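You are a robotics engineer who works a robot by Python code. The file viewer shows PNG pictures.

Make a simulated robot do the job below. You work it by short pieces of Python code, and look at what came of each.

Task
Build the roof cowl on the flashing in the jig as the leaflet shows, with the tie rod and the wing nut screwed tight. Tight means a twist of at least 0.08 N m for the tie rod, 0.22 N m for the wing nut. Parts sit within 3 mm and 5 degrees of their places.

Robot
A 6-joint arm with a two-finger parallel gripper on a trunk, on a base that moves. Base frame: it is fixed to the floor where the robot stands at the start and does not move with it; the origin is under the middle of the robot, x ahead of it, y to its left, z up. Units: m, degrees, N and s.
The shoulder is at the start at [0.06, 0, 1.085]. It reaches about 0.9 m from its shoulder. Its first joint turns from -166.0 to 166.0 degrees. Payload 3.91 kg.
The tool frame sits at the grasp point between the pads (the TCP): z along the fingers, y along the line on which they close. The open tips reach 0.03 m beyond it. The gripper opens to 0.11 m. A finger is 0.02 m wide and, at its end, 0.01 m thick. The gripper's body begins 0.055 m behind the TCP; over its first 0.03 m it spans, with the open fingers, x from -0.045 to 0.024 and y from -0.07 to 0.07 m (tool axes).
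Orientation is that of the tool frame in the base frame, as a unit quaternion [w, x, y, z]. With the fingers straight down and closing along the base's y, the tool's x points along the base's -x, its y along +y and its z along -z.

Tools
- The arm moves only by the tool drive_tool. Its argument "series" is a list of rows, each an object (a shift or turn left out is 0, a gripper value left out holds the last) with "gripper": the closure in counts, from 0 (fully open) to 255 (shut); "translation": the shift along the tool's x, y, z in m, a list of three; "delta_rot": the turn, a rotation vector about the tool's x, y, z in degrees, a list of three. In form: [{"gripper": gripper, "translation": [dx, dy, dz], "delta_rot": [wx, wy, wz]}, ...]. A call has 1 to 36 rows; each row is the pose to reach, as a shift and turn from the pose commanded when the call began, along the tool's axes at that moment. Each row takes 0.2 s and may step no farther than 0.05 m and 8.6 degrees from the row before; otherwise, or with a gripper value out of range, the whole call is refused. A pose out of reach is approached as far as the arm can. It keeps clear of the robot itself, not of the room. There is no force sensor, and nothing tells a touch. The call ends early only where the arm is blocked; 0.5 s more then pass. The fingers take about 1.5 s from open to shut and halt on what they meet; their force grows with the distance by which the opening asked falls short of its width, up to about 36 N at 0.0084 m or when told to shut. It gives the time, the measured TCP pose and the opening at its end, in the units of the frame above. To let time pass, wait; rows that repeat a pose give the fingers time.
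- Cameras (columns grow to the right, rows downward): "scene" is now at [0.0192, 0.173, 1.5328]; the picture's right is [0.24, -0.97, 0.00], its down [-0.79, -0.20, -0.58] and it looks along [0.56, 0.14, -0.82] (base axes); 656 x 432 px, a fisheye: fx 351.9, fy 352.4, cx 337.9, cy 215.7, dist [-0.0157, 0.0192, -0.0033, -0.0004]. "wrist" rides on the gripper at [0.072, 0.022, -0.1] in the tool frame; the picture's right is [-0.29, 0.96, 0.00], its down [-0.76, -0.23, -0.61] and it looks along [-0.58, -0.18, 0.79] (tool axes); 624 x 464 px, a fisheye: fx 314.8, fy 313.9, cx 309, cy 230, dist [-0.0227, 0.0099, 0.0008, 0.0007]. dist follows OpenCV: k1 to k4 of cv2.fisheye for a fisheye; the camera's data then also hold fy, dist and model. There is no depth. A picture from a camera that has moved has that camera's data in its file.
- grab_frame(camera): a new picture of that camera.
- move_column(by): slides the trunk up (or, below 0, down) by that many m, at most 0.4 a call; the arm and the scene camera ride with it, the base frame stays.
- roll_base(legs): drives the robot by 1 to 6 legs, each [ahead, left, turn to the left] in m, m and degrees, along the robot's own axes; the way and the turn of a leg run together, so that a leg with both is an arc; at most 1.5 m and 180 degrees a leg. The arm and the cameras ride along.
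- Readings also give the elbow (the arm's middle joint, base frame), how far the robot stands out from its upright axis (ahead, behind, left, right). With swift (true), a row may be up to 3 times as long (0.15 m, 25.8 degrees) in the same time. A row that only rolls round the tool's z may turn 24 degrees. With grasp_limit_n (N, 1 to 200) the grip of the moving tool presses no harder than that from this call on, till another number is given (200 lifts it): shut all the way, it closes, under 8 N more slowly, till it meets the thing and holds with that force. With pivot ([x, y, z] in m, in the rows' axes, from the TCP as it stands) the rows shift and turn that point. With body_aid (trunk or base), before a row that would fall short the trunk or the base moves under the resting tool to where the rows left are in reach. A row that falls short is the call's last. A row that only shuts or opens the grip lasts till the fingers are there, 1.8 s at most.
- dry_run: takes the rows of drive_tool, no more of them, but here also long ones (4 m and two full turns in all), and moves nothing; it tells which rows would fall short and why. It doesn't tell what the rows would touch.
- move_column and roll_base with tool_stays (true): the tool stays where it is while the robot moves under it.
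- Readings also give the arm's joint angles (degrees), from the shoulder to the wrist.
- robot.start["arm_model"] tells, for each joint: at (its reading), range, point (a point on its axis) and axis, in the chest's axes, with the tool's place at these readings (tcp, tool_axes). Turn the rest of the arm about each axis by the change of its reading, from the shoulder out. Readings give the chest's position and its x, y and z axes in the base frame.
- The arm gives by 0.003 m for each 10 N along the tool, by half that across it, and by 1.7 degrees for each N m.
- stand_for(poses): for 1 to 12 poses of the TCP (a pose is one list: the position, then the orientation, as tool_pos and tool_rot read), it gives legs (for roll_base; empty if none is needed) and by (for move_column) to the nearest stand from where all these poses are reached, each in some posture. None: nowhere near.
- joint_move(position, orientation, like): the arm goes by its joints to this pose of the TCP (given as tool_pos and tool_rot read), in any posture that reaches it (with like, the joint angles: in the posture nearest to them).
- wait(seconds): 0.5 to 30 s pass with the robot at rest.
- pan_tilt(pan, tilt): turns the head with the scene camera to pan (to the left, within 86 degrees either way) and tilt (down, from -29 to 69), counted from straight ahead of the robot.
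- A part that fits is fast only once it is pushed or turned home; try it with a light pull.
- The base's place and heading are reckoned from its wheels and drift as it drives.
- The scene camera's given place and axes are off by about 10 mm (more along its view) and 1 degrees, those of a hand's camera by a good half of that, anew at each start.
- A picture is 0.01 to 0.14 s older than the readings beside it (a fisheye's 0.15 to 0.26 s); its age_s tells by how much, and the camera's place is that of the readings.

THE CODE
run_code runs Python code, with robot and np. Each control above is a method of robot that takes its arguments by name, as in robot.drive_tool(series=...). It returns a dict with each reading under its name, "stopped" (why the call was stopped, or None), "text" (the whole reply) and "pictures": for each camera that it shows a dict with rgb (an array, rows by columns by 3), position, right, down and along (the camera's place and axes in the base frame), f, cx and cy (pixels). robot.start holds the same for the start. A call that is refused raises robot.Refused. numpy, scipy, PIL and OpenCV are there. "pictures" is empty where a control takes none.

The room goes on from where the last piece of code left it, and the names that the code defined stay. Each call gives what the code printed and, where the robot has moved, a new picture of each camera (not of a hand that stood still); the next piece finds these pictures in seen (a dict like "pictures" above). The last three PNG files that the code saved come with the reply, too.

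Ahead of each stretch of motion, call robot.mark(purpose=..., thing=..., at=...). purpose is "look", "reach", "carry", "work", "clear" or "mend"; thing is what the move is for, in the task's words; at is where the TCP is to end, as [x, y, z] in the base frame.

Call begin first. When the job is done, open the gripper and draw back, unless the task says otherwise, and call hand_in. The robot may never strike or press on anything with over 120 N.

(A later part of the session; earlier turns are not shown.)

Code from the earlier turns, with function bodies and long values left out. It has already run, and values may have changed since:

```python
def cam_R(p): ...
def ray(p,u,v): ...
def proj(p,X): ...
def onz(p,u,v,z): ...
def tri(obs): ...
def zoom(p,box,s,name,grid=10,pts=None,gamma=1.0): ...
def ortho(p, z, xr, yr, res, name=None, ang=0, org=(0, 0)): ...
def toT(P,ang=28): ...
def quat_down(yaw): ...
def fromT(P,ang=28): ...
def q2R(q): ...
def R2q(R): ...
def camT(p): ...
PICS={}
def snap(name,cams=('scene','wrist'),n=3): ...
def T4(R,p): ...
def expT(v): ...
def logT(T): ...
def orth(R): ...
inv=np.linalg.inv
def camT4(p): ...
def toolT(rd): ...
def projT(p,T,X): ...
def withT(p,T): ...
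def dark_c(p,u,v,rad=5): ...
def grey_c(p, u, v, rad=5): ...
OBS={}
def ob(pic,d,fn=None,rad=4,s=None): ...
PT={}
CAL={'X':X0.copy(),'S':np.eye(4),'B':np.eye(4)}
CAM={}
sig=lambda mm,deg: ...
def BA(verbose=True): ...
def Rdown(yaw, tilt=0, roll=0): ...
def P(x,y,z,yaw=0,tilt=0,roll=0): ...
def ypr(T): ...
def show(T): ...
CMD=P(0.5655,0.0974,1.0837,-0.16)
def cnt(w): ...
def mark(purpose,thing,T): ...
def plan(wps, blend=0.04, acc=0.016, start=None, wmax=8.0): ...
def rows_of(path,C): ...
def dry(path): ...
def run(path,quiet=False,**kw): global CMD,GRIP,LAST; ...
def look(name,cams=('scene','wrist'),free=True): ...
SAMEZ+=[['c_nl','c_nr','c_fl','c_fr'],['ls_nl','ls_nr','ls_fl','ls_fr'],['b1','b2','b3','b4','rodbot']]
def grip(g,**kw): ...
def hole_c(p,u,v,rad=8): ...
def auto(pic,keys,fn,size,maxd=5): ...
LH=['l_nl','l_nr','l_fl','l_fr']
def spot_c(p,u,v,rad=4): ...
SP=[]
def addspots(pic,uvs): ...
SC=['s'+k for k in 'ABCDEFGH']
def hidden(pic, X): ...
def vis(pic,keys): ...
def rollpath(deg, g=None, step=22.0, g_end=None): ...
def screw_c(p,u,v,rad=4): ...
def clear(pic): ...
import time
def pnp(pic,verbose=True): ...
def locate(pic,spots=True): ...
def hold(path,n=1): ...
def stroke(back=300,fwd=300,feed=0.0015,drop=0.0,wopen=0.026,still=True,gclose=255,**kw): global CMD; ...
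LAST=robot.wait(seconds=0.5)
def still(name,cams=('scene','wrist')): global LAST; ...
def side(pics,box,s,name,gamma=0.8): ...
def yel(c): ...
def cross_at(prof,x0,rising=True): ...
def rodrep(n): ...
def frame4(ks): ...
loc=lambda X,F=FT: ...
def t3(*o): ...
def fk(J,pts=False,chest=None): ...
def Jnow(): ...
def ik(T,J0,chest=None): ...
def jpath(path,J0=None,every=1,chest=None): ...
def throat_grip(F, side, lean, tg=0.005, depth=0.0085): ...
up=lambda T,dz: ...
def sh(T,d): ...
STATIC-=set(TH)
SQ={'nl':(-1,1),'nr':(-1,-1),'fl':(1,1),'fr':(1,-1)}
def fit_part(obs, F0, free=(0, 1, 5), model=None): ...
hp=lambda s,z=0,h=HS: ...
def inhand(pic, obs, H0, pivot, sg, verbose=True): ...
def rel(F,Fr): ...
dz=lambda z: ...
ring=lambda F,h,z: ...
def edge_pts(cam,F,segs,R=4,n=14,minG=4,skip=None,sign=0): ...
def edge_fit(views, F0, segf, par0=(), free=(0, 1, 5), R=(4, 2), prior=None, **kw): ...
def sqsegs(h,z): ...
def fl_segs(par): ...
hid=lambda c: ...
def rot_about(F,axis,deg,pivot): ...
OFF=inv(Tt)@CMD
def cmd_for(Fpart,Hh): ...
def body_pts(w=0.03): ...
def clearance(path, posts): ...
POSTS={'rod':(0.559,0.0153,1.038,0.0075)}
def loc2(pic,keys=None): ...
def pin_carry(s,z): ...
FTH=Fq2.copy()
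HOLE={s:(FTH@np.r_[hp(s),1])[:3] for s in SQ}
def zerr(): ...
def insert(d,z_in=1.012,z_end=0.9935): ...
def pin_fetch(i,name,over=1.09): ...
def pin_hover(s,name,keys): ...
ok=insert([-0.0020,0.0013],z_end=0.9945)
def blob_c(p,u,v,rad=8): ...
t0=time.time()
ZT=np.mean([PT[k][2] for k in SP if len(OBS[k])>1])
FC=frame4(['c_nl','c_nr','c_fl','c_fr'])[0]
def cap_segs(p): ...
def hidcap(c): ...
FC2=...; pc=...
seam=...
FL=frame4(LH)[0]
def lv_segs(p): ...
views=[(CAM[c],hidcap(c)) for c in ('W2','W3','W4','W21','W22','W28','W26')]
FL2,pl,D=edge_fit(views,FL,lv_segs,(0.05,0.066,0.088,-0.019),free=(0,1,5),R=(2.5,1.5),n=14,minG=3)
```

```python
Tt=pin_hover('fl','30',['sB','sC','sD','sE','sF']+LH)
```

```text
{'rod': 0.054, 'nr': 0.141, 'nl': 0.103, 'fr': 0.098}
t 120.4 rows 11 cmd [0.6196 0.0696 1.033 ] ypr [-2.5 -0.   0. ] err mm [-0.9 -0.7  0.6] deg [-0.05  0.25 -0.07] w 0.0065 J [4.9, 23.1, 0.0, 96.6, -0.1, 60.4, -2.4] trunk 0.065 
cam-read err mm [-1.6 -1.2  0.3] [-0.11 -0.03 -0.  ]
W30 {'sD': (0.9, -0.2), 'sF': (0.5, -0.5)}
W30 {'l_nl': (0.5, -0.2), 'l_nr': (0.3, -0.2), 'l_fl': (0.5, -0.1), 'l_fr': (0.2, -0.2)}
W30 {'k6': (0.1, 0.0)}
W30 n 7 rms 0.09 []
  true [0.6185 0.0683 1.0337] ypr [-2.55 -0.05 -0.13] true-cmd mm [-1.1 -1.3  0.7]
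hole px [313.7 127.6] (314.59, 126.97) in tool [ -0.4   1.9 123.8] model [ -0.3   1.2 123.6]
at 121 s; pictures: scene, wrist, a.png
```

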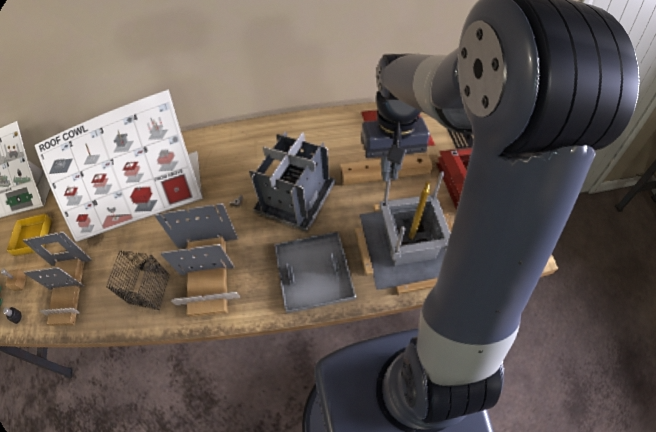

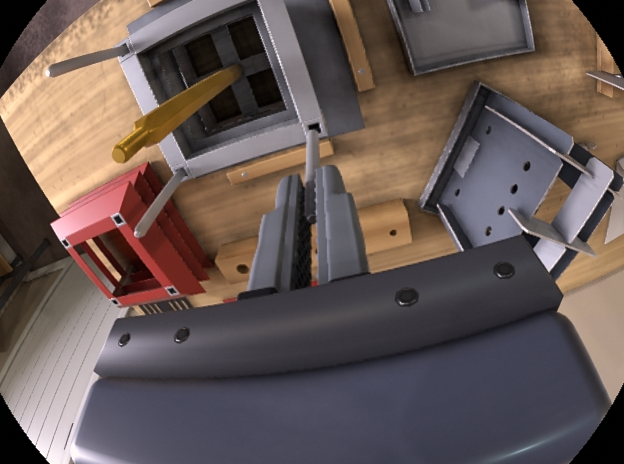

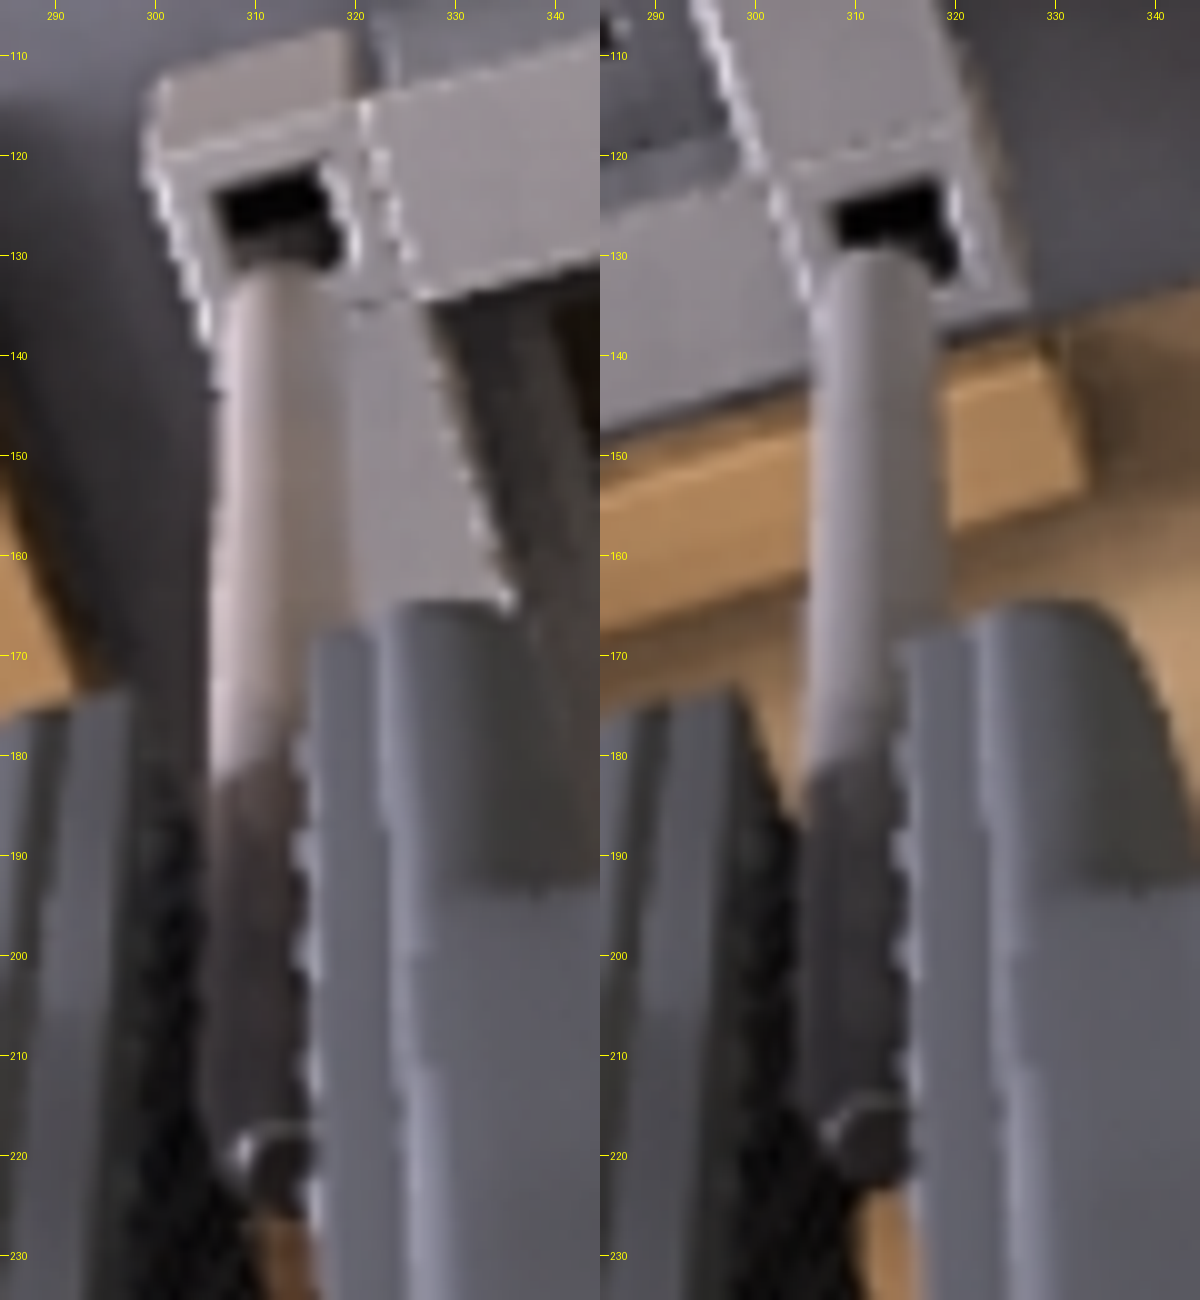

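```python
ok=insert([-0.0011,0.0013],z_end=0.9955); print(ok,toolT(LAST)[2,3])
POSTS['fl']=(*HOLE['fl'][:2],0.996,0.004)
def louvre_grip(F,tilt=22,depth=0.011):
    R=Rdown(0,0,tilt); m=np.array([0,-0.0689,-0.0097])
    return F@T4(R,m-R[:,2]*(0.03-depth))
G=louvre_grip(FL2); print(show(G),G[:3,:3].round(2))
Fs=up(FTH,0.024); Gs=louvre_grip(Fs); print(show(Gs),clearance([(Gs,cnt(0.058))],POSTS))
print(ik(G,Jnow()),ik(Gs,Jnow()),ik(up(Gs,0.14),Jnow()))
```

```text
t 122.3 rows 4 cmd [0.6208 0.0709 1.012 ] ypr [-2.5 -0.   0. ] err mm [-0.8  0.2  1.2] deg [-0.22  0.06 -0.21] w 0.0065 J [4.4, 25.2, 0.0, 98.0, -0.3, 56.8, -1.7] trunk 0.065 
t 123.1 rows 3 cmd [0.6208 0.0709 0.9955] ypr [-2.5 -0.   0. ] err mm [-1.1  0.5  4.6] deg [-0.05  0.25 -0.07] w 0.0065 J [4.6, 26.6, 0.0, 98.5, -0.1, 55.0, -2.1] trunk 0.065 
True 1.0001
[ 0.6913 -0.2998  0.8988] ypr [-1.56 -0.   22.  ] [[-1.    0.03  0.01]
 [ 0.03  0.93  0.37]
 [ 0.    0.37 -0.93]]
[ 0.5542 -0.0617  0.9421] ypr [-2.86 -0.   22.  ] {'rod': 0.024, 'nr': 0.033, 'nl': 0.095, 'fr': 0.02, 'fl': 0.095}
(array([ 45.974 ,  76.5724,  27.3732,  15.4562,  91.8159, -46.2397]), np.float64(7.139684304978235e-10)) (array([ 36.6992,  36.5245,  99.715 ,  21.3626,  58.3456, -47.6423]), np.float64(2.1264348905834962e-10)) (array([ 36.6874,  21.8214,  91.8   ,  18.3751,  79.6538, -39.4468]), np.float64(1.7074032381961732e-10))
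at 123 s; pictures: scene, wrist
```

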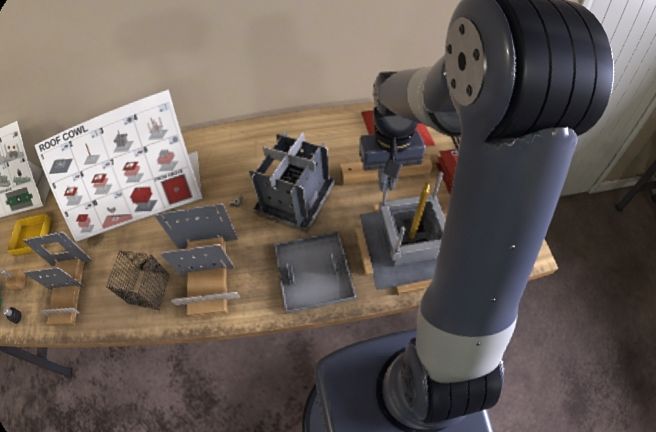

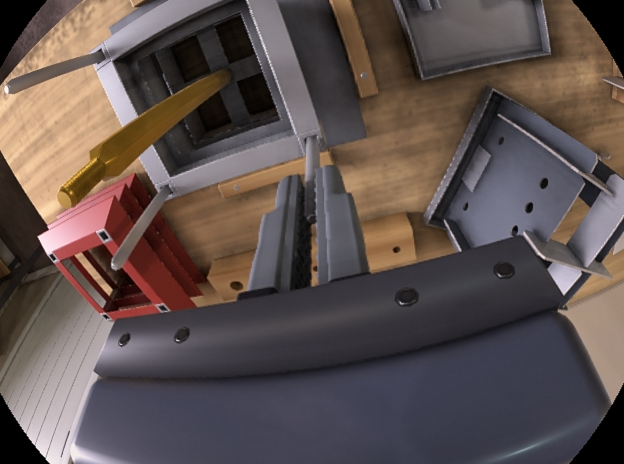

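```python
at=lambda T,z:T4(T[:3,:3],[T[0,3],T[1,3],z])
rel_=at(CMD,CMD[2,3]+0.004); o=cnt(0.024)
V=P(0.635,-0.01,1.095,-2,0,4)
mark('clear','pin',V); run([(rel_,o),(rel_,o)],quiet=True)
path=plan([(at(CMD,1.085),0.035),(V,0.04,cnt(0.04))],blend=0.035); print(clearance(path[3:],POSTS))
run(path); still('31'); Tt=loc2('W31',['sC','sD','sE','sF','sG','sH']+LH); w=CAM['W31']
pts=[np.r_[HOLE[s][:2],0.9963] for s in SQ]; pp=proj(w,pts); print(pp)
zoom(w,(170,0,450,200),5,'a.png',pts=np.r_[pp,proj(w,[[0.559,0.0153,1.038]])])
```

```text
{'rod': 0.051, 'nr': 0.138, 'nl': 0.123, 'fr': 0.068, 'fl': 0.058}
t 126.0 rows 7 cmd [ 0.635 -0.01   1.095] ypr [-2. -0.  4.] err mm [ 0.6 -0.1  1. ] deg [-0.08  0.16 -0.09] w 0.0405 J [17.2, 23.0, 0.0, 84.8, 3.9, 73.3, -16.4] trunk 0.065 
cam-read err mm [-0.8  0.2  0.9] [-0.2   0.    0.07]
W31 {'sD': (0.6, 0.5), 'sE': (0.4, 0.3), 'sF': (0.4, 0.1), 'sG': (0.7, 0.2), 'sH': (0.6, 0.2)}
W31 {'l_nl': (0.6, 0.2), 'l_nr': (0.6, 0.0), 'l_fr': (0.3, -0.1)}
W31 {'k0': (-0.4, -1.1), 'k4': (-0.2, 0.3), 'k5': (0.2, 0.1), 'k6': (0.0, -0.1), 'k10': (-0.4, -1.1), 'k13': (0.2, 0.2)}
W31 n 14 rms 0.32 [('k0', [0.3, 1.0]), ('k10', [0.3, 1.0])]
  true [ 0.6343 -0.0103  1.0961] ypr [-2.03 -0.06  3.84] true-cmd mm [-0.7 -0.3  1.1]
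[[363.497  -77.0069]
 [180.349  -23.2023]
 [407.7326  86.3828]
 [240.9742 132.7017]]
at 126 s; pictures: scene, wrist, a.png
```

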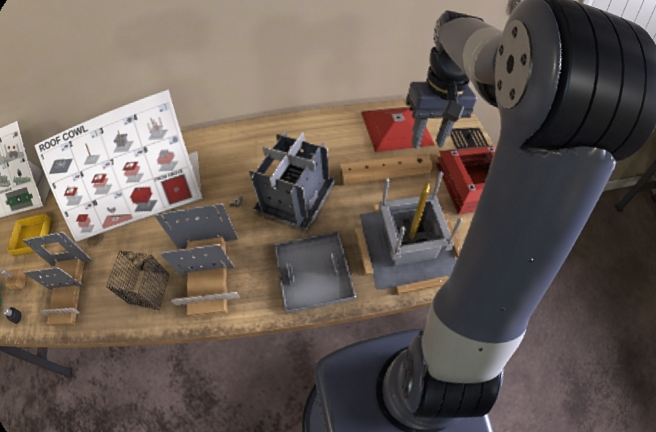

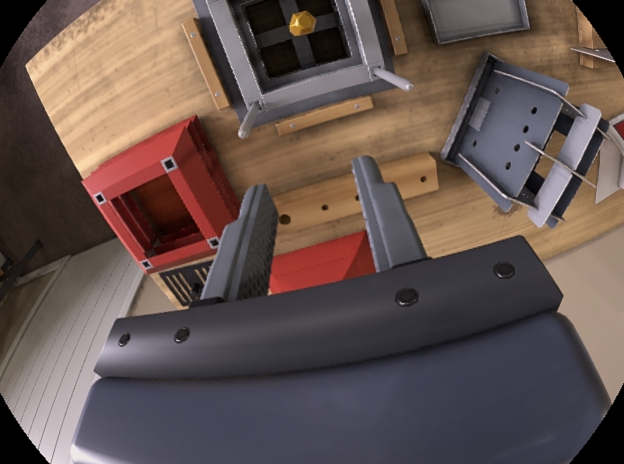

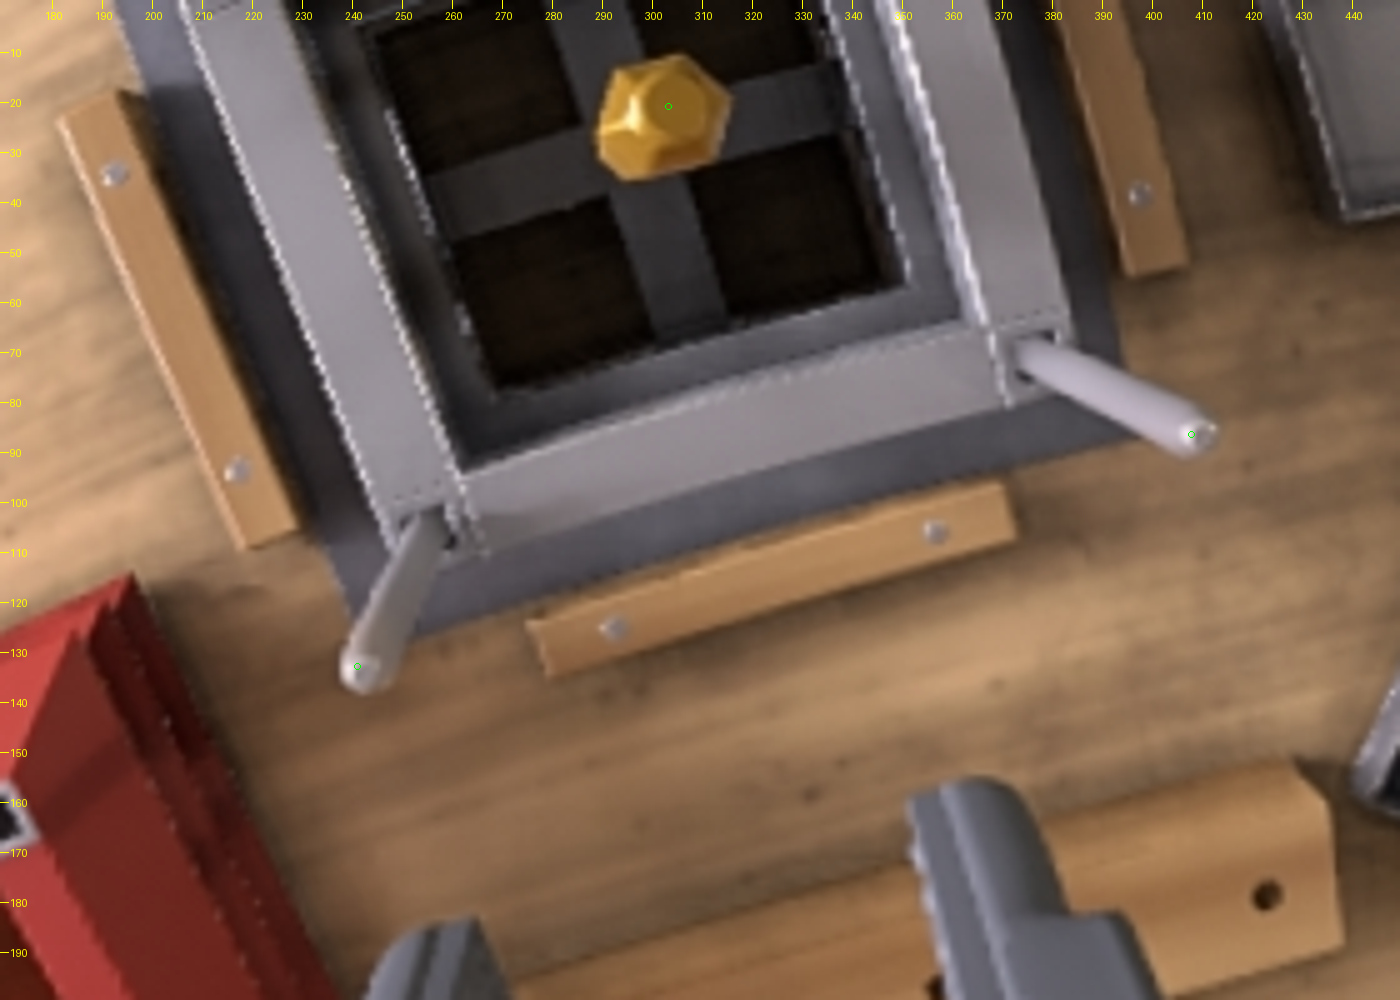

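```python
print('fr',tri([(CAM['W31'],241.5,134.3),(CAM['W30'],137.3,234)]),HOLE['fr'])
print('fl',onz(CAM['W31'],409,86.5,0.9963),HOLE['fl'])
print('nr',tri([(CAM['W26'],134.5,234.3),(CAM['W30'],47.3,73)]),HOLE['nr'])
Fq2,_,_=edge_fit([(CAM[c],hid(c)) for c in('W30','W31','W28')],FTH,lambda p:sqsegs(p[0],0)+sqsegs(p[1],0),(0.066,0.049),free=(0,1,2,5),R=(2,1.5))
print('rod',onz(CAM['W31'],303.5,20.7,1.038),tri([(CAM['W31'],303.5,20.7),(CAM['W30'],119,156),(CAM['W28'],454,46)]))
G=louvre_grip(FL2); PRE=G@dz(-0.03)
path=plan([(P(0.67,-0.2,1.03,-1.6,0,16),0.045,cnt(0.055)),(PRE,0.04,cnt(0.058))],blend=0.06); print(clearance(path,POSTS),dry(path))
mark('reach','louvre',G)
run(path); still('32'); Tt=loc2('W32',['sA','sG','sH','sF']+LH); w=CAM['W32']
zoom(w,(200,20,620,300),3,'a.png',pts=proj(w,[PT[k] for k in LH]),grid=20)
```

```text
fr (array([ 0.614 , -0.0468,  0.9962]), [array([-0.2, -0.2]), array([0.2, 0.3])]) [ 0.613  -0.0466  0.9102]
fl [0.6191 0.0702 0.9963] [0.6188 0.0693 0.9102]
nr (array([ 0.4989, -0.0409,  0.9975]), [array([ 0.3, -0.2]), array([-0.4,  0.2])]) [ 0.4972 -0.0408  0.9102]
edge fit [0.5587 0.0144 0.9115] rpy [ 0.    0.   -2.52] par [0.066  0.0491] n 218 inl 194 med 0.17
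rod [0.559  0.0154 1.038 ] (array([0.5594, 0.0156, 1.0436]), [array([1.2, 0. ]), array([-0.9, -0.4]), array([-1.1,  0.5])])
{'rod': 0.067, 'nr': 0.14, 'nl': 0.15, 'fr': 0.054, 'fl': 0.085} every row is in reach
t 129.8 rows 12 cmd [ 0.691  -0.311   0.9266] ypr [-1.56 -0.   22.  ] err mm [-0.2 -1.2  0.2] deg [-0.12  0.34 -0.11] w 0.0571 J [46.7, 76.0, 0.0, 23.1, 15.1, 96.6, -45.6] trunk 0.065 
cam-read err mm [-1.4 -1.9  1.3] [-0.26  0.12  0.08]
W32 {'sF': (0.8, 0.6)}
W32 {'l_nl': (0.8, 0.8), 'l_nr': (3.3, 0.4), 'l_fl': (0.5, 0.4), 'l_fr': (1.2, -0.6)}
W32 {'k3': (-0.2, 0.1), 'k4': (-0.0, 0.7), 'k5': (0.0, 0.2), 'k11': (-0.2, 0.1), 'k13': (0.0, 0.2)}
W32 n 10 rms 0.23 []
  true [ 0.6902 -0.3133  0.9273] ypr [-1.54 -0.25 21.82] true-cmd mm [-0.8 -2.3  0.7]
at 130 s; pictures: scene, wrist, a.png
```

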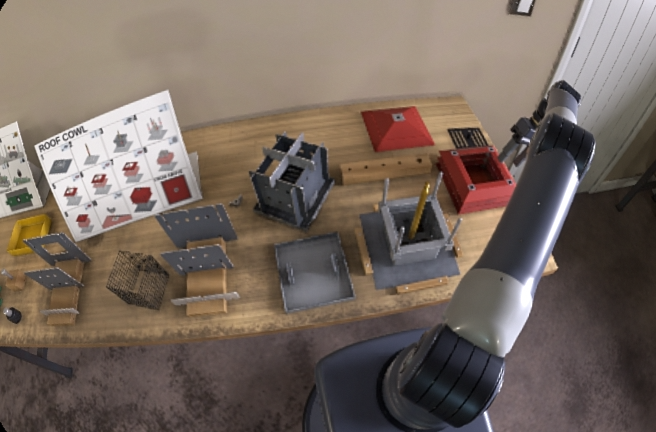

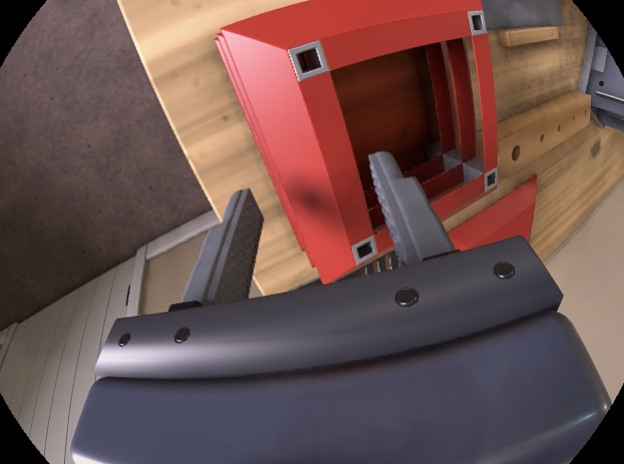

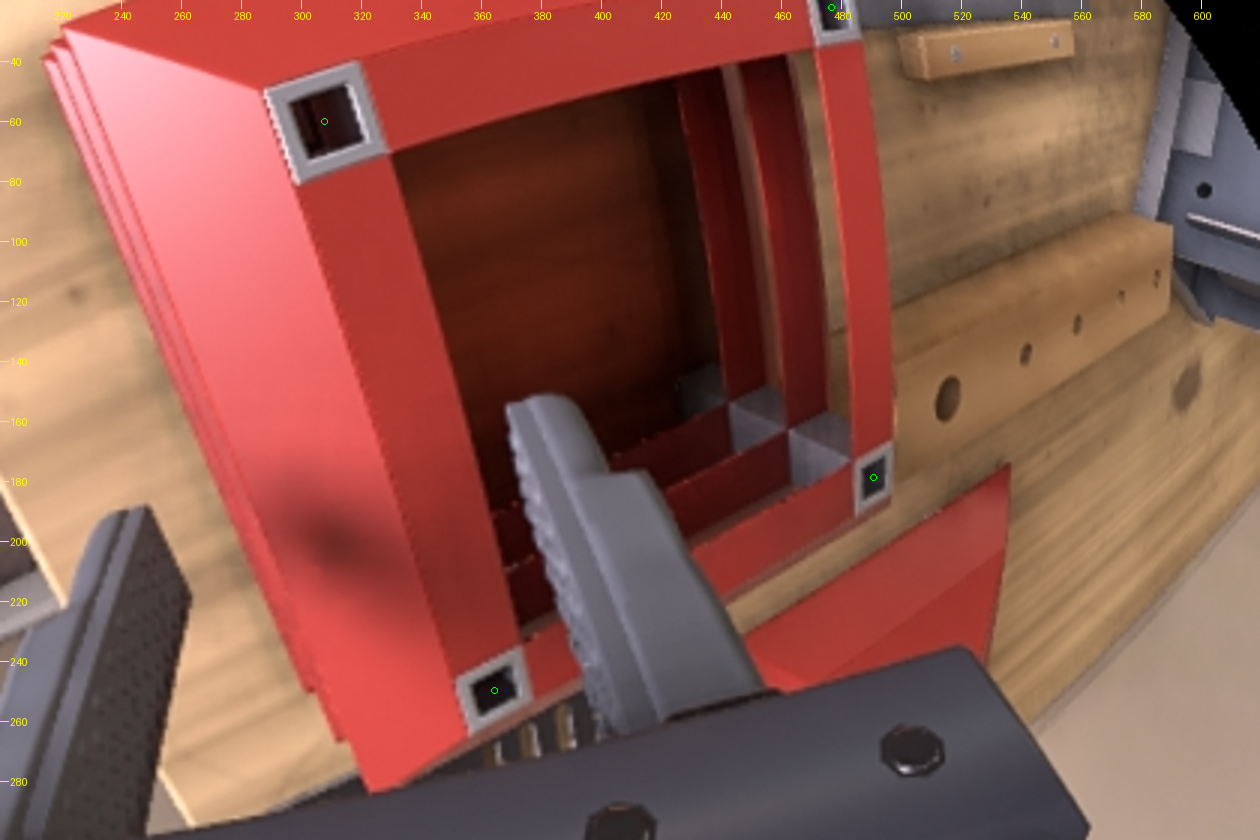

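```python
FTH=Fq2.copy(); FTH[2,3]=0.9110; HOLE={s:(FTH@np.r_[hp(s),1])[:3] for s in SQ}
def holes_px(pic,Hh,z=0,keys=SQ):
    out=[]
    for s in keys:
        X=(Hh@np.r_[hp(s,z),1])[:3]; p=projT(PICS[pic],CAL['X'],X)[0]; rad=int(round(0.0075/np.linalg.norm(X-CAL['X'][:3,3])*315))
        if not(3<p[0]<620 and 3<p[1]<460): continue
        try: h=hole_c(PICS[pic],*p,rad)
        except Exception: print('no hole',s,p); continue
        out.append((hp(s,z),*h))
    return out
LPV=[0,-0.0689,-0.0097]
G=sh(louvre_grip(FL2),[0.0008,0.0020,-0.0007])
run(plan([(G,0.015,cnt(0.053))])+[(G,255)],grasp_limit_n=25); look('33',('wrist',))
STATIC-=set(LH); HOLES=['h0','h4','h3','h1']; STATIC|=set(HOLES)
H0=inv(louvre_grip(np.eye(4)))
H33=inhand('W33',holes_px('W33',H0),H0,LPV,(3,3,3,3,3,3))
T1=sh(G,[-0.008,0.012,0.04]); mark('carry','louvre',T1)
run(plan([(up(G,0.02),0.015),(T1,0.025)],blend=0.01)); still('34')
H=inhand('W34',holes_px('W34',H33),H0,LPV,(3,3,3,3,3,3))
zoom(PICS['W34'],(190,0,620,300),3,'a.png',pts=projT(PICS['W34'],CAL['X'],ring(H,0.058,0)+ring(H,0.088,-0.0182)),grid=20)
```

```text
t 132.1 rows 5 cmd [ 0.6921 -0.2978  0.8981] ypr [-1.56 -0.   22.  ] err mm [-1.6 -2.6 -0.4] deg [-0.03  0.27  0.1 ] w 0.0417 J [45.9, 76.2, 0.0, 28.0, 15.3, 91.7, -46.2] trunk 0.065 
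cam-read err mm [-1.6 -1.5  1.1] [-0.02  0.1   0.12]
no hole fr [367.2732 286.3508]
in hand d mm [ 0.3 -0.1  2. ] deg [-0.76 -0.53  0.08] res [ 0.   0.1 -0.  -0.   0.  -0.1]
t 134.1 rows 4 cmd [ 0.6841 -0.2858  0.9381] ypr [-1.56 -0.   22.  ] err mm [-0.9 -0.5  0.4] deg [-0.27  0.22  0.09] w 0.0414 J [45.6, 69.5, 0.0, 34.5, 15.3, 91.6, -45.8] trunk 0.065 
cam-read err mm [-1.5 -0.4  0.4] [-0.17  0.17  0.11]
no hole fr [369.6935 289.0248]
in hand d mm [ 0.2 -0.1  2.1] deg [-0.78 -0.5   0.06] res [ 0.   0.1 -0.  -0.   0.  -0.1]
at 135 s; pictures: scene, wrist, a.png
```

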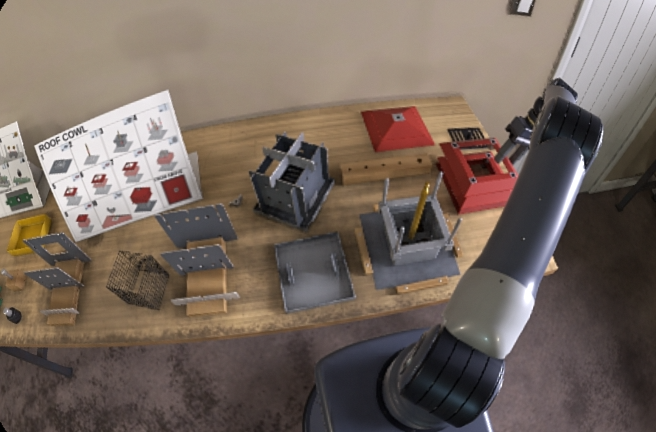

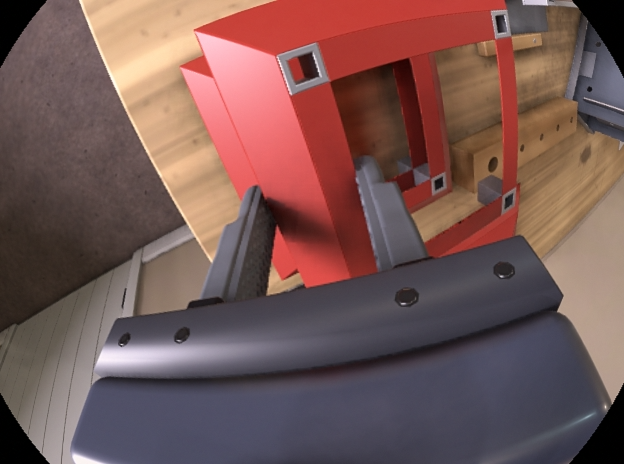

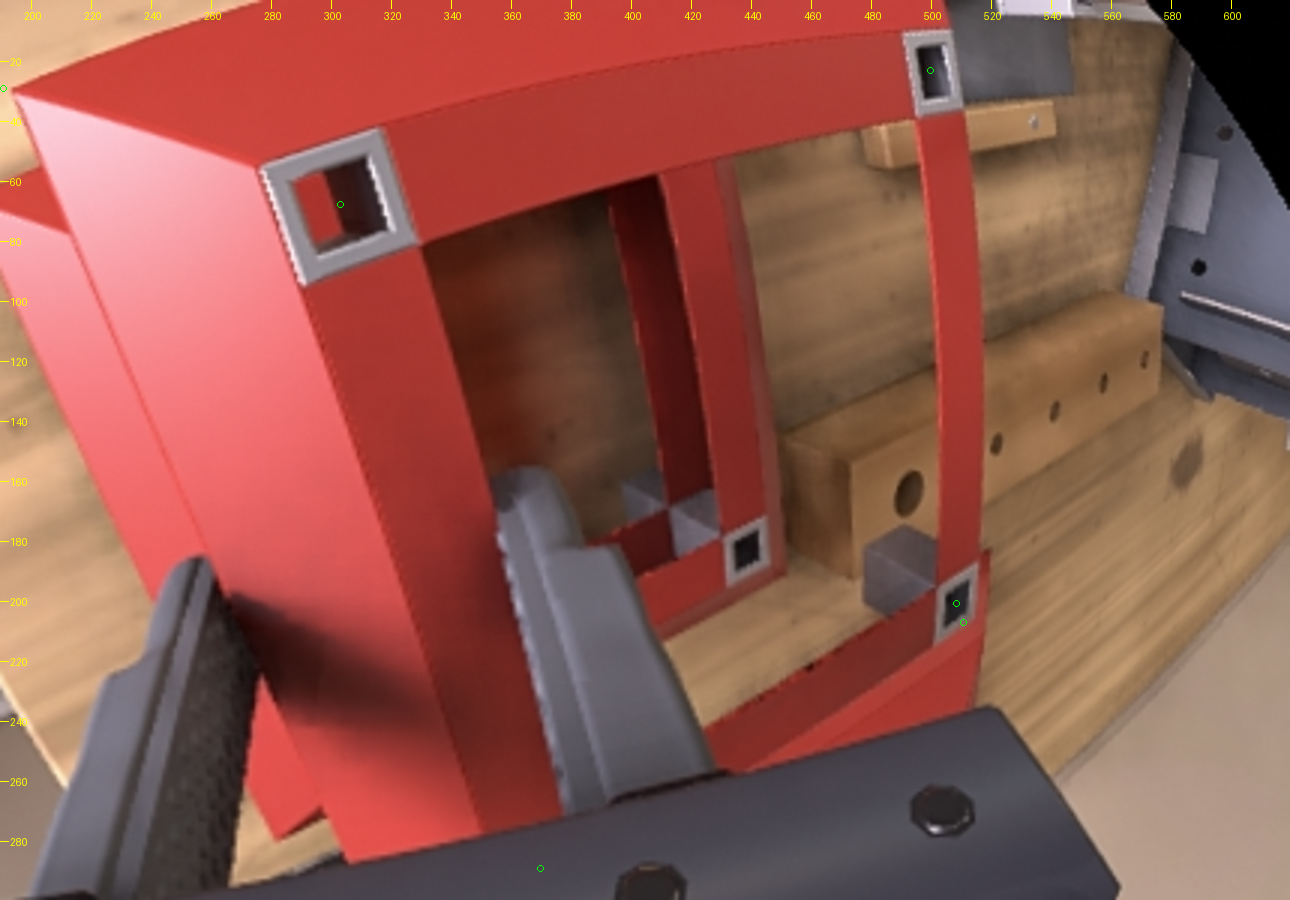

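```python
def lv_model(p=()):
    S=[]
    for s in SQ:
        c=np.array(hp(s)); S+=[(c+np.array(a),c+np.array(b)) for a,b in sqsegs(0.008,0)]
    for a,b in sqsegs(0.05,0): S.append((a,b))
    S.append(([-0.088,-0.088,-0.0182],[0.088,-0.088,-0.0182])); S.append(([-0.088,-0.088,-0.0182],[-0.088,0,-0.0182]))
    return S
def toolcam(pic): 
    c=withT(PICS[pic],CAL['X']); CAM['t'+pic]=c; return c
def louvre_inhand(pic,Hs,R=(4,2,1.5)):
    c=toolcam(pic)
    Hh,_,D=edge_fit([(c,hid('t'+pic))],Hs,lv_model,(),free=(0,1,2,3,4,5),R=R,n=8,minG=5)
    Pv=T4(np.eye(3),LPV); print(' rel. nominal',rel(Hh@Pv,H0@Pv)); return Hh
H33=louvre_inhand('W33',H0); H=louvre_inhand('W34',H33)
zoom(PICS['W34'],(190,0,620,300),3,'a.png',pts=projT(PICS['W34'],CAL['X'],ring(H,0.058,0)+ring(H,0.066,0)+ring(H,0.05,0)+ring(H,0.088,-0.0182)),grid=20)
```

```text
edge fit [-0.0005  0.0682  0.0369] rpy [158.79   0.24 179.91] par [] n 125 inl 106 med 0.2
 rel. nominal mm [ 0.6  1.2 -1.6] deg [ 0.79 -0.25 -0.01]
edge fit [-0.0005  0.0683  0.037 ] rpy [158.87   0.21 179.89] par [] n 123 inl 99 med 0.21
 rel. nominal mm [ 0.6  1.3 -1.9] deg [ 0.87 -0.24  0.02]
at 135 s; pictures: a.png
```

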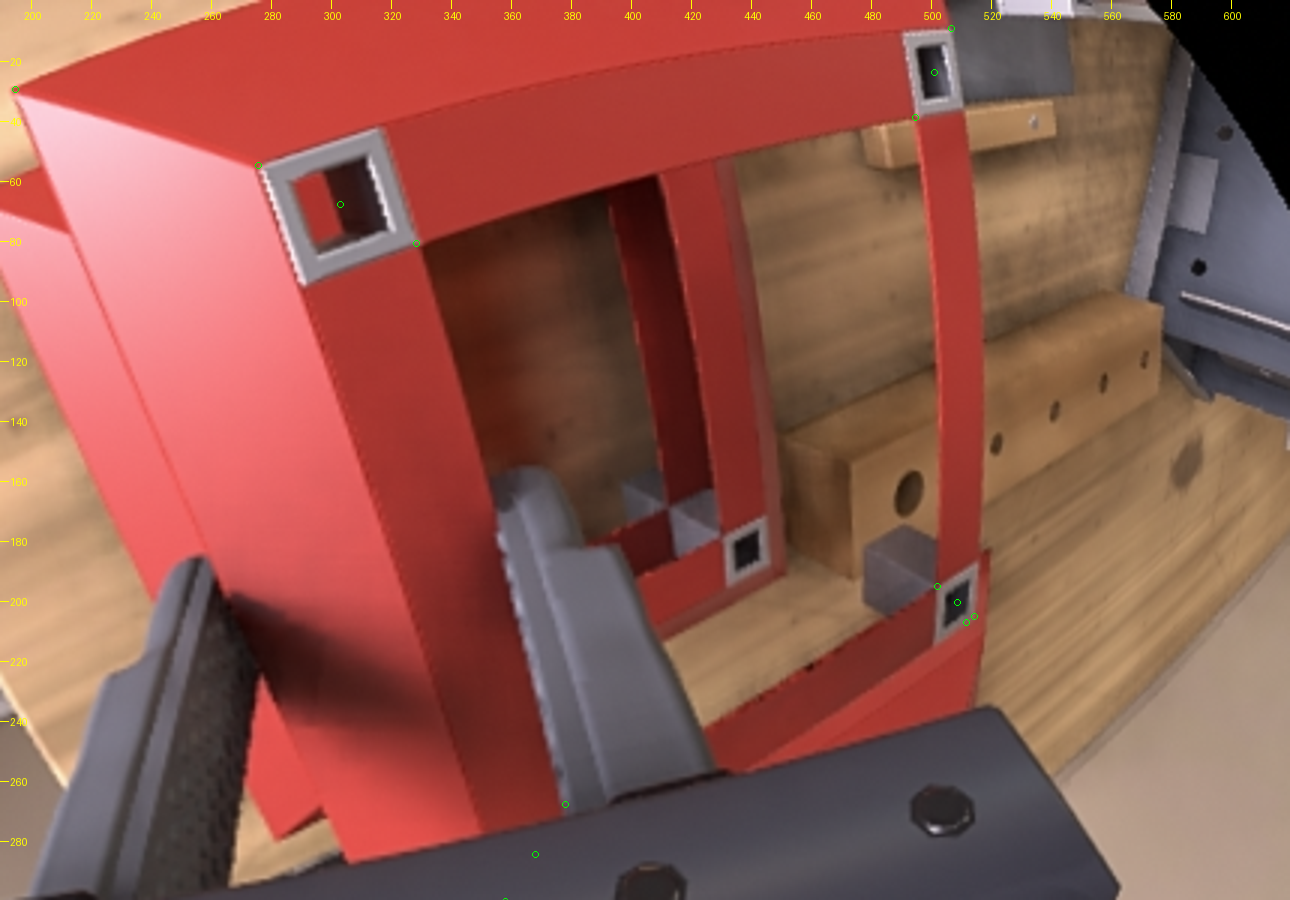

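```python
Hq=louvre_inhand('W32',inv(CAM['W32']['toolBA'])@FL2); Pv=T4(np.eye(3),LPV)
print('bias',rel(CAM['W32']['toolBA']@Hq@Pv,FL2@Pv))
def louvre_carry(H,name):
    Tn=sh(up(FTH,0.024+0.0855+0.006)@inv(H),[0.0005,0.0008,0]); hi=Tn[2,3]+0.058
    mid=T4(CMD[:3,:3],[0.645,-0.235,hi])
    path=plan([(mid,0.04),(at(Tn,hi),0.04),(Tn,0.02)],blend=[0.035,0.012],acc=0.012)
    c=np.array([(T@H)[:3,3] for T,g in path]); print(c.round(3).tolist()); print(dry(path),clearance(path,POSTS))
    return path
path=louvre_carry(H,'35')
```

```text
edge fit [-0.001   0.0697  0.0672] rpy [158.25   0.15 179.87] par [] n 162 inl 146 med 0.18
 rel. nominal mm [  1.1  13.9 -28.6] deg [ 0.25 -0.19  0.07]
bias mm [ 0.2  0.1 -0.2] deg [0.07 0.06 0.09]
[[0.685, -0.207, 0.935], [0.681, -0.202, 0.951], [0.674, -0.193, 0.979], [0.665, -0.181, 1.015], [0.656, -0.169, 1.052], [0.645, -0.151, 1.079], [0.628, -0.12, 1.085], [0.61, -0.085, 1.085], [0.592, -0.049, 1.085], [0.575, -0.015, 1.085], [0.562, 0.01, 1.084], [0.559, 0.015, 1.069], [0.559, 0.015, 1.05], [0.559, 0.015, 1.032], [0.559, 0.015, 1.026]]
every row is in reach {'rod': 0.05, 'nr': 0.047, 'nl': 0.121, 'fr': 0.045, 'fl': 0.12}
at 135 s; pictures: scene, wrist
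```

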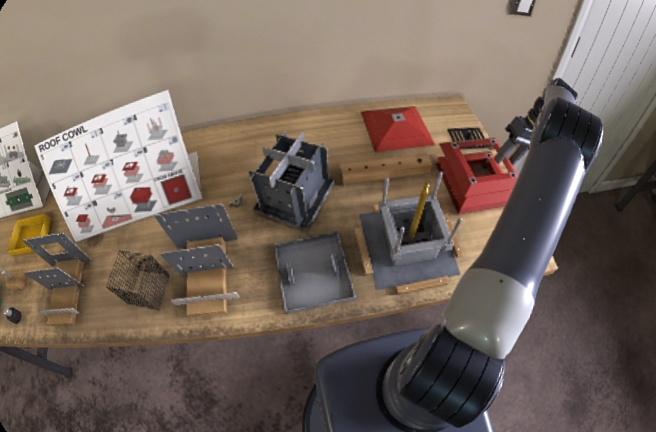

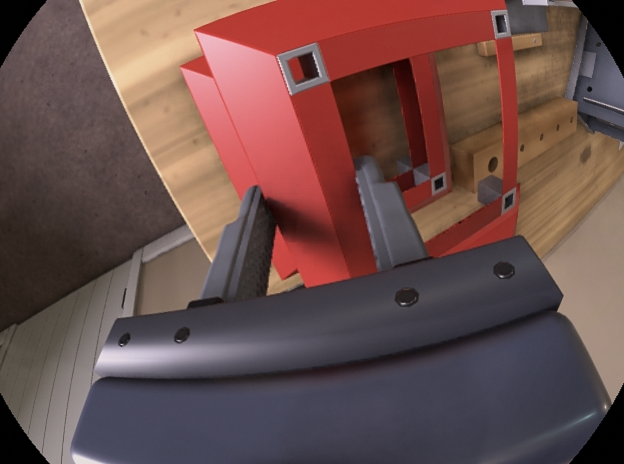

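```python
def hover_measure(name,H):
    still(name); pic='W'+name
    Hh=louvre_inhand(pic,H,R=(2.5,1.5))
    c=toolcam(pic)
    def behind(X):   # is a world point hidden by the held louvre?
        Tt=PICS[pic]['tool']; Fi=inv(Tt@Hh); o=(Fi@np.r_[(Tt@CAL['X'])[:3,3],1])[:3]; x=(Fi@np.r_[X,1])[:3]
        S=o+np.linspace(0,1,600)[:,None]*(x-o); r=np.abs(S[:,:2]).max(1); zs=-np.clip(r-0.066,0,1)*0.827
        return bool((((r>0.046)&(r<0.092)&(abs(S[:,2]-zs)<0.003))|((np.abs(np.abs(S[:,:2])-0.058).max(1)<0.011)&(S[:,2]<0)&(S[:,2]>-0.026))).any())
    CAM[pic]=withT(PICS[pic],PICS[pic]['tool']@CAL['X'])
    keys=[k for k in SC+HOLES+SP if k in PT and not behind(PT[k])]
    return Hh,keys,behind
mark('carry','louvre',up(FTH,0.024)@inv(H))
run(path); H,keys,behind=hover_measure('35',H); print(keys)
w=CAM['W35']; pins=[np.r_[HOLE[s][:2],z] for s in SQ for z in (0.911,0.9963)]
zoom(w,(150,0,624,300),3,'a.png',pts=proj(w,pins+[PT[k] for k in SC+HOLES]),grid=20)
```

```text
t 138.0 rows 15 cmd [ 0.5553 -0.0617  1.0364] ypr [-2.55 -0.24 21.13] err mm [-0.6  0.   1. ] deg [0.16 0.22 0.27] w 0.0414 J [36.1, 25.6, 0.0, 95.3, 18.0, 72.6, -41.4] trunk 0.065 
cam-read err mm [-1.2  0.2  0.5] [-0.18  0.09 -0.11]
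edge fit [-0.0005  0.0682  0.036 ] rpy [158.1    0.14 179.96] par [] n 114 inl 85 med 0.25
 rel. nominal mm [ 0.5  0.7 -0.1] deg [ 0.1  -0.15 -0.01]
['sD', 'sE', 'sG', 'sH', 'k3', 'k6', 'k7', 'k7', 'k11', 'k12']
at 139 s; pictures: scene, wrist, a.png
```

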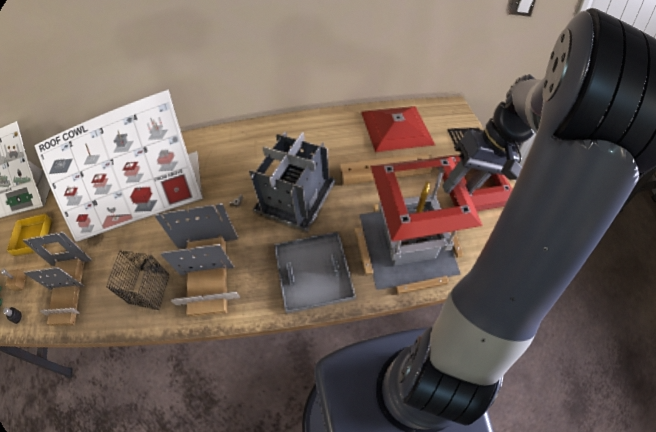

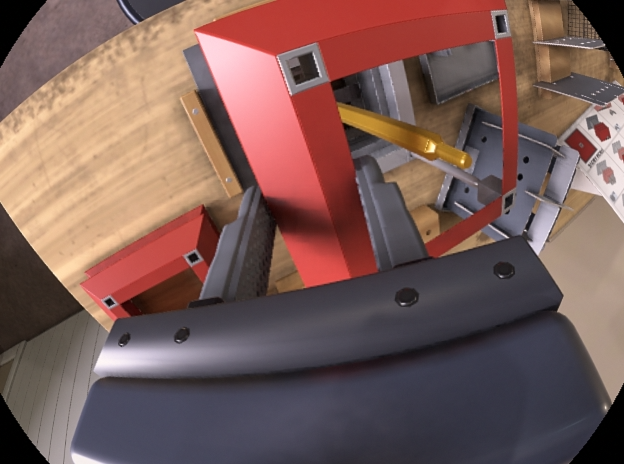

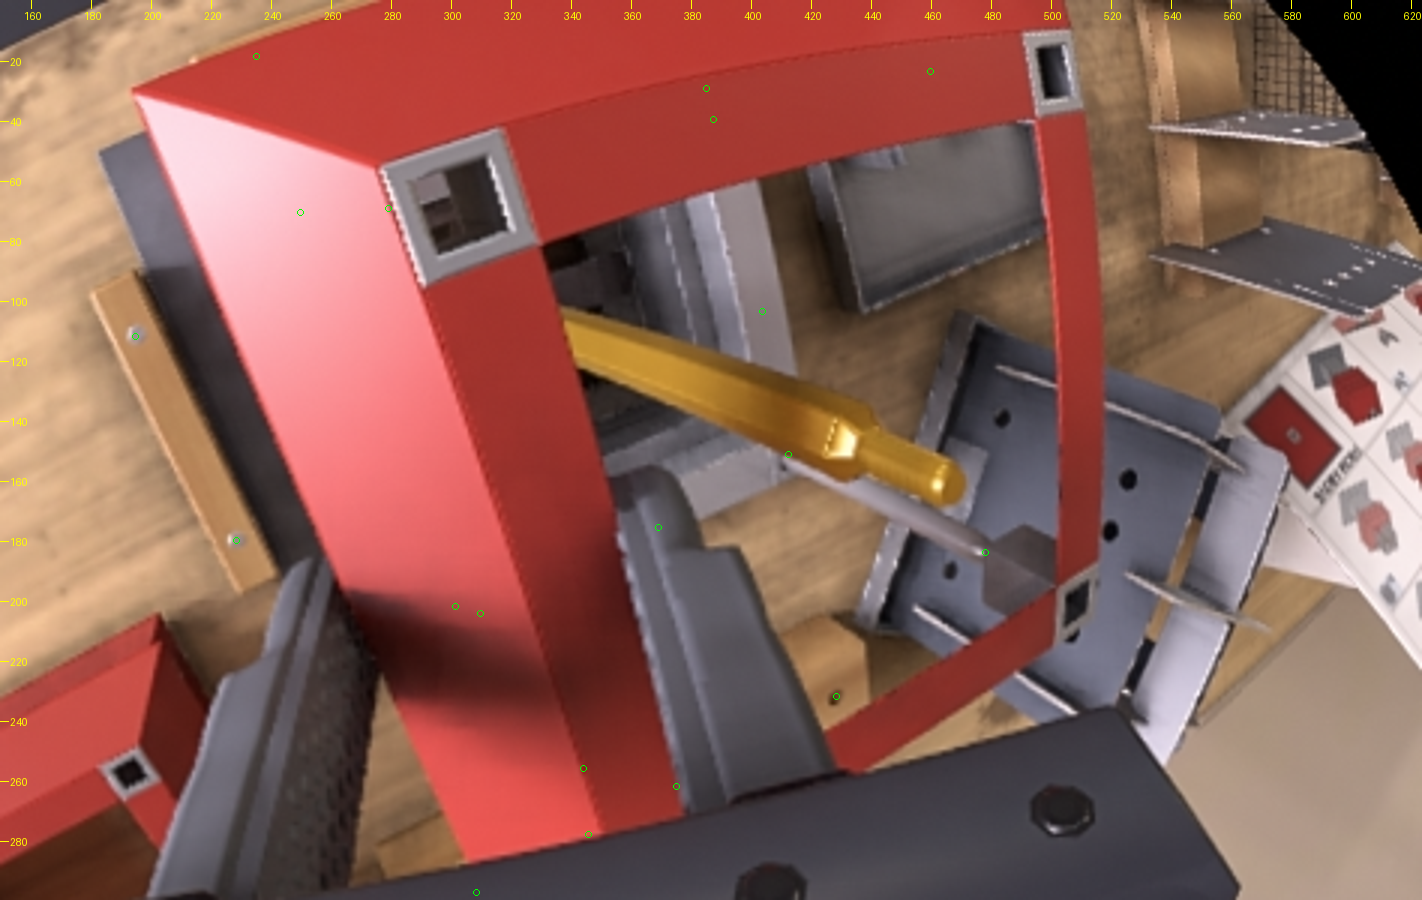

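```python
def loc_hover(pic,keys):
    clear(pic); CAM[pic]=withT(PICS[pic],PICS[pic]['tool']@CAL['X'])
    auto(pic,vis(pic,[k for k in keys if k in SC]),screw_c,0.006,3); auto(pic,vis(pic,[k for k in keys if k in HOLES]),hole_c,0.007,3); pnp(pic,False)
    auto(pic,vis(pic,[k for k in keys if k in SP]),spot_c,0.003,1.2); return pnp(pic)
SP[:]=list(dict.fromkeys(SP))
Tt=loc_hover('W35',['sG','sH','h1','k6','k7'])
w=CAM['W35']
print('rod top',tri([(CAM['W31'],303.5,20.7),(CAM['W30'],119,156),(CAM['W28'],454,46),(w,466,161)]))
for Hh in (H,H33): print('sleeve feet rel. pin tips',rel(Tt@Hh@dz(-0.024),up(FTH,0.0853)))
for s in SQ: print(s,((Tt@H@np.r_[hp(s,-0.024),1])[:3]-np.r_[HOLE[s][:2],0.9963]).round(4))
zoom(w,(440,150,530,225),12,'a.png',pts=proj(w,[np.r_[HOLE['fl'][:2],0.9963]]+[(Tt@H@np.r_[0.058+a,0.058+b,-0.024,1])[:3] for a,b in((0,0),(-.008,-.008),(.008,-.008),(-.008,.008))]),gamma=0.7)
```

```text
W35 {'sG': (0.1, -0.5), 'sH': (-0.1, -0.3)}
W35 {}
W35 {'k6': (-0.5, 0.3)}
W35 n 3 rms 0.14 []
  true [ 0.5547 -0.0617  1.0369] ypr [-2.68 -0.48 20.95] true-cmd mm [-0.7 -0.1  0.4]
rod top (array([0.5593, 0.0156, 1.0431]), [array([1., 0.]), array([-0.4, -1. ]), array([-2. ,  0.2]), array([0.7, 0.6])])
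sleeve feet rel. pin tips mm [-0.2 -0.1  7.3] deg [-0.94  0.33 -0.17]
sleeve feet rel. pin tips mm [-0.2  0.5  6.6] deg [-0.26  0.23 -0.16]
nl [-0.0001  0.      0.0067]
nr [-0.0004  0.0001  0.0086]
fl [-0.0001 -0.0003  0.006 ]
fr [-0.0004 -0.0003  0.0079]
at 139 s; pictures: a.png
```

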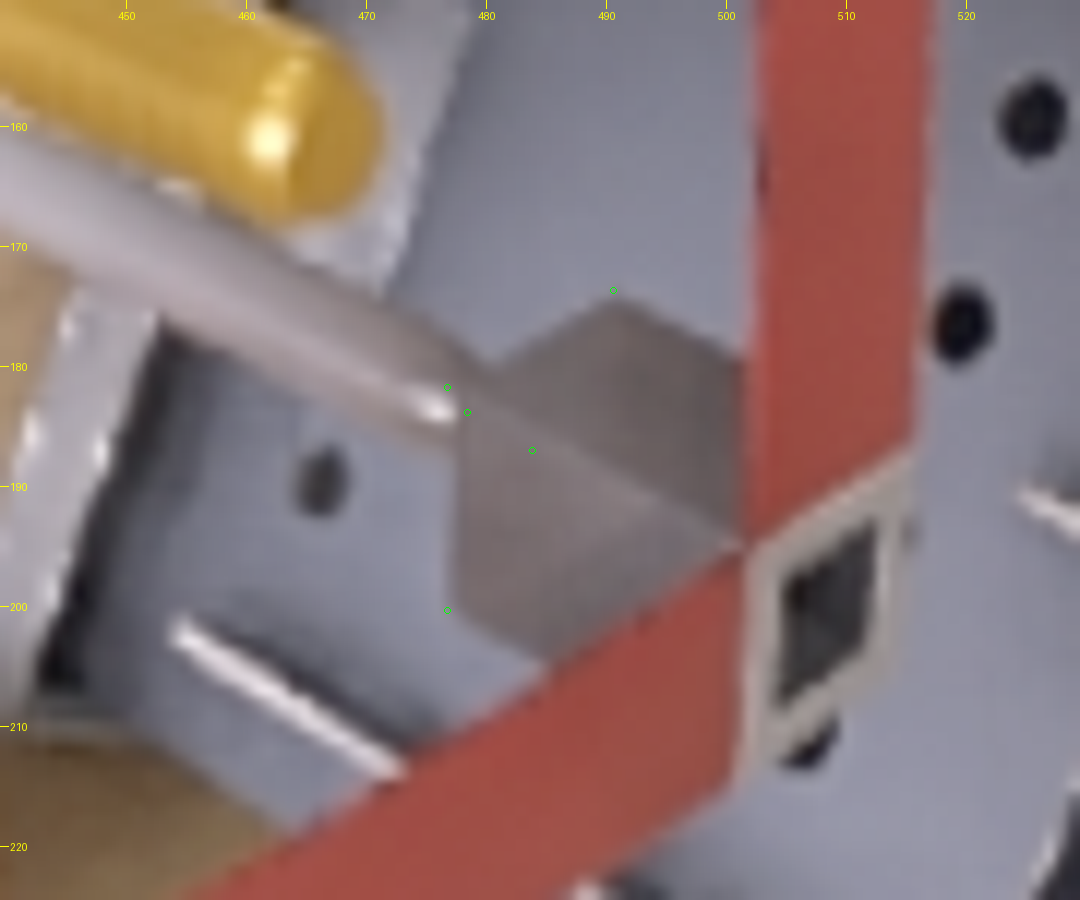

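```python
POSTS['rod']=(0.5593,0.0156,1.043,0.0075)
def louvre_set(Tt,Hh,k):
    global OFF
    OFF=inv(Tt)@CMD
    Fz=lambda z:up(FTH,0.024+z)
    T1=cmd_for(Fz(0.0853+0.003),Hh); T2=cmd_for(Fz(0.0853-0.008),Hh); T3=cmd_for(Fz(0.024*k-0.0008),Hh)
    run(plan([(T1,0.005),(T2,0.004)],blend=0.001))
    if zerr()>3: print('resists on the pin tips'); return False
    run(plan([(T3,0.012)],acc=0.008)); return True
Hm=H@expT(logT(inv(H)@H33)*0.25)
ok=louvre_set(Tt,Hm,0)
H,keys,behind=hover_measure('36',H); print(keys); Tt=loc_hover('W36',keys)
print('louvre rel. seat',rel(Tt@H,up(FTH,0.024)))
```

```text
t 139.8 rows 5 cmd [ 0.5556 -0.0621  1.0203] ypr [-2.38  0.07 21.9 ] err mm [-0.8  1.4  0.3] deg [-0.11  0.15  0.29] w 0.0414 J [36.5, 27.2, 0.0, 96.3, 19.0, 70.3, -43.1] trunk 0.065 
t 142.5 rows 9 cmd [ 0.5556 -0.0621  0.9422] ypr [-2.38  0.07 21.9 ] err mm [-0.7 -0.3  1.3] deg [-0.11  0.15  0.29] w 0.0414 J [36.6, 36.3, 0.0, 99.4, 21.0, 58.9, -47.7] trunk 0.065 
cam-read err mm [-0.4 -0.8  1.6] [-0.06  0.03  0.19]
edge fit [-0.0005  0.0682  0.0364] rpy [158.43   0.1  179.96] par [] n 103 inl 73 med 0.26
 rel. nominal mm [ 0.5  0.9 -0.8] deg [ 0.43 -0.11  0.  ]
['sA', 'sB', 'sD', 'sE', 'sG', 'sH', 'h0', 'h4', 'h3', 'h1', 'k0', 'k2', 'k3', 'k4', 'k6', 'k7', 'k8', 'k10', 'k11', 'k12']
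W36 {'sG': (1.4, -1.1)}
W36 {}
W36 {'k6': (0.3, 0.4)}
W36 n 2 rms 0.11 []
  true [ 0.555  -0.0634  0.9435] ypr [-2.32 -0.05 21.85] true-cmd mm [-0.6 -1.3  1.3]
louvre rel. seat mm [-0.1 -1.1  0.1] deg [ 0.28 -0.06  0.2 ]
at 143 s; pictures: scene, wrist
```

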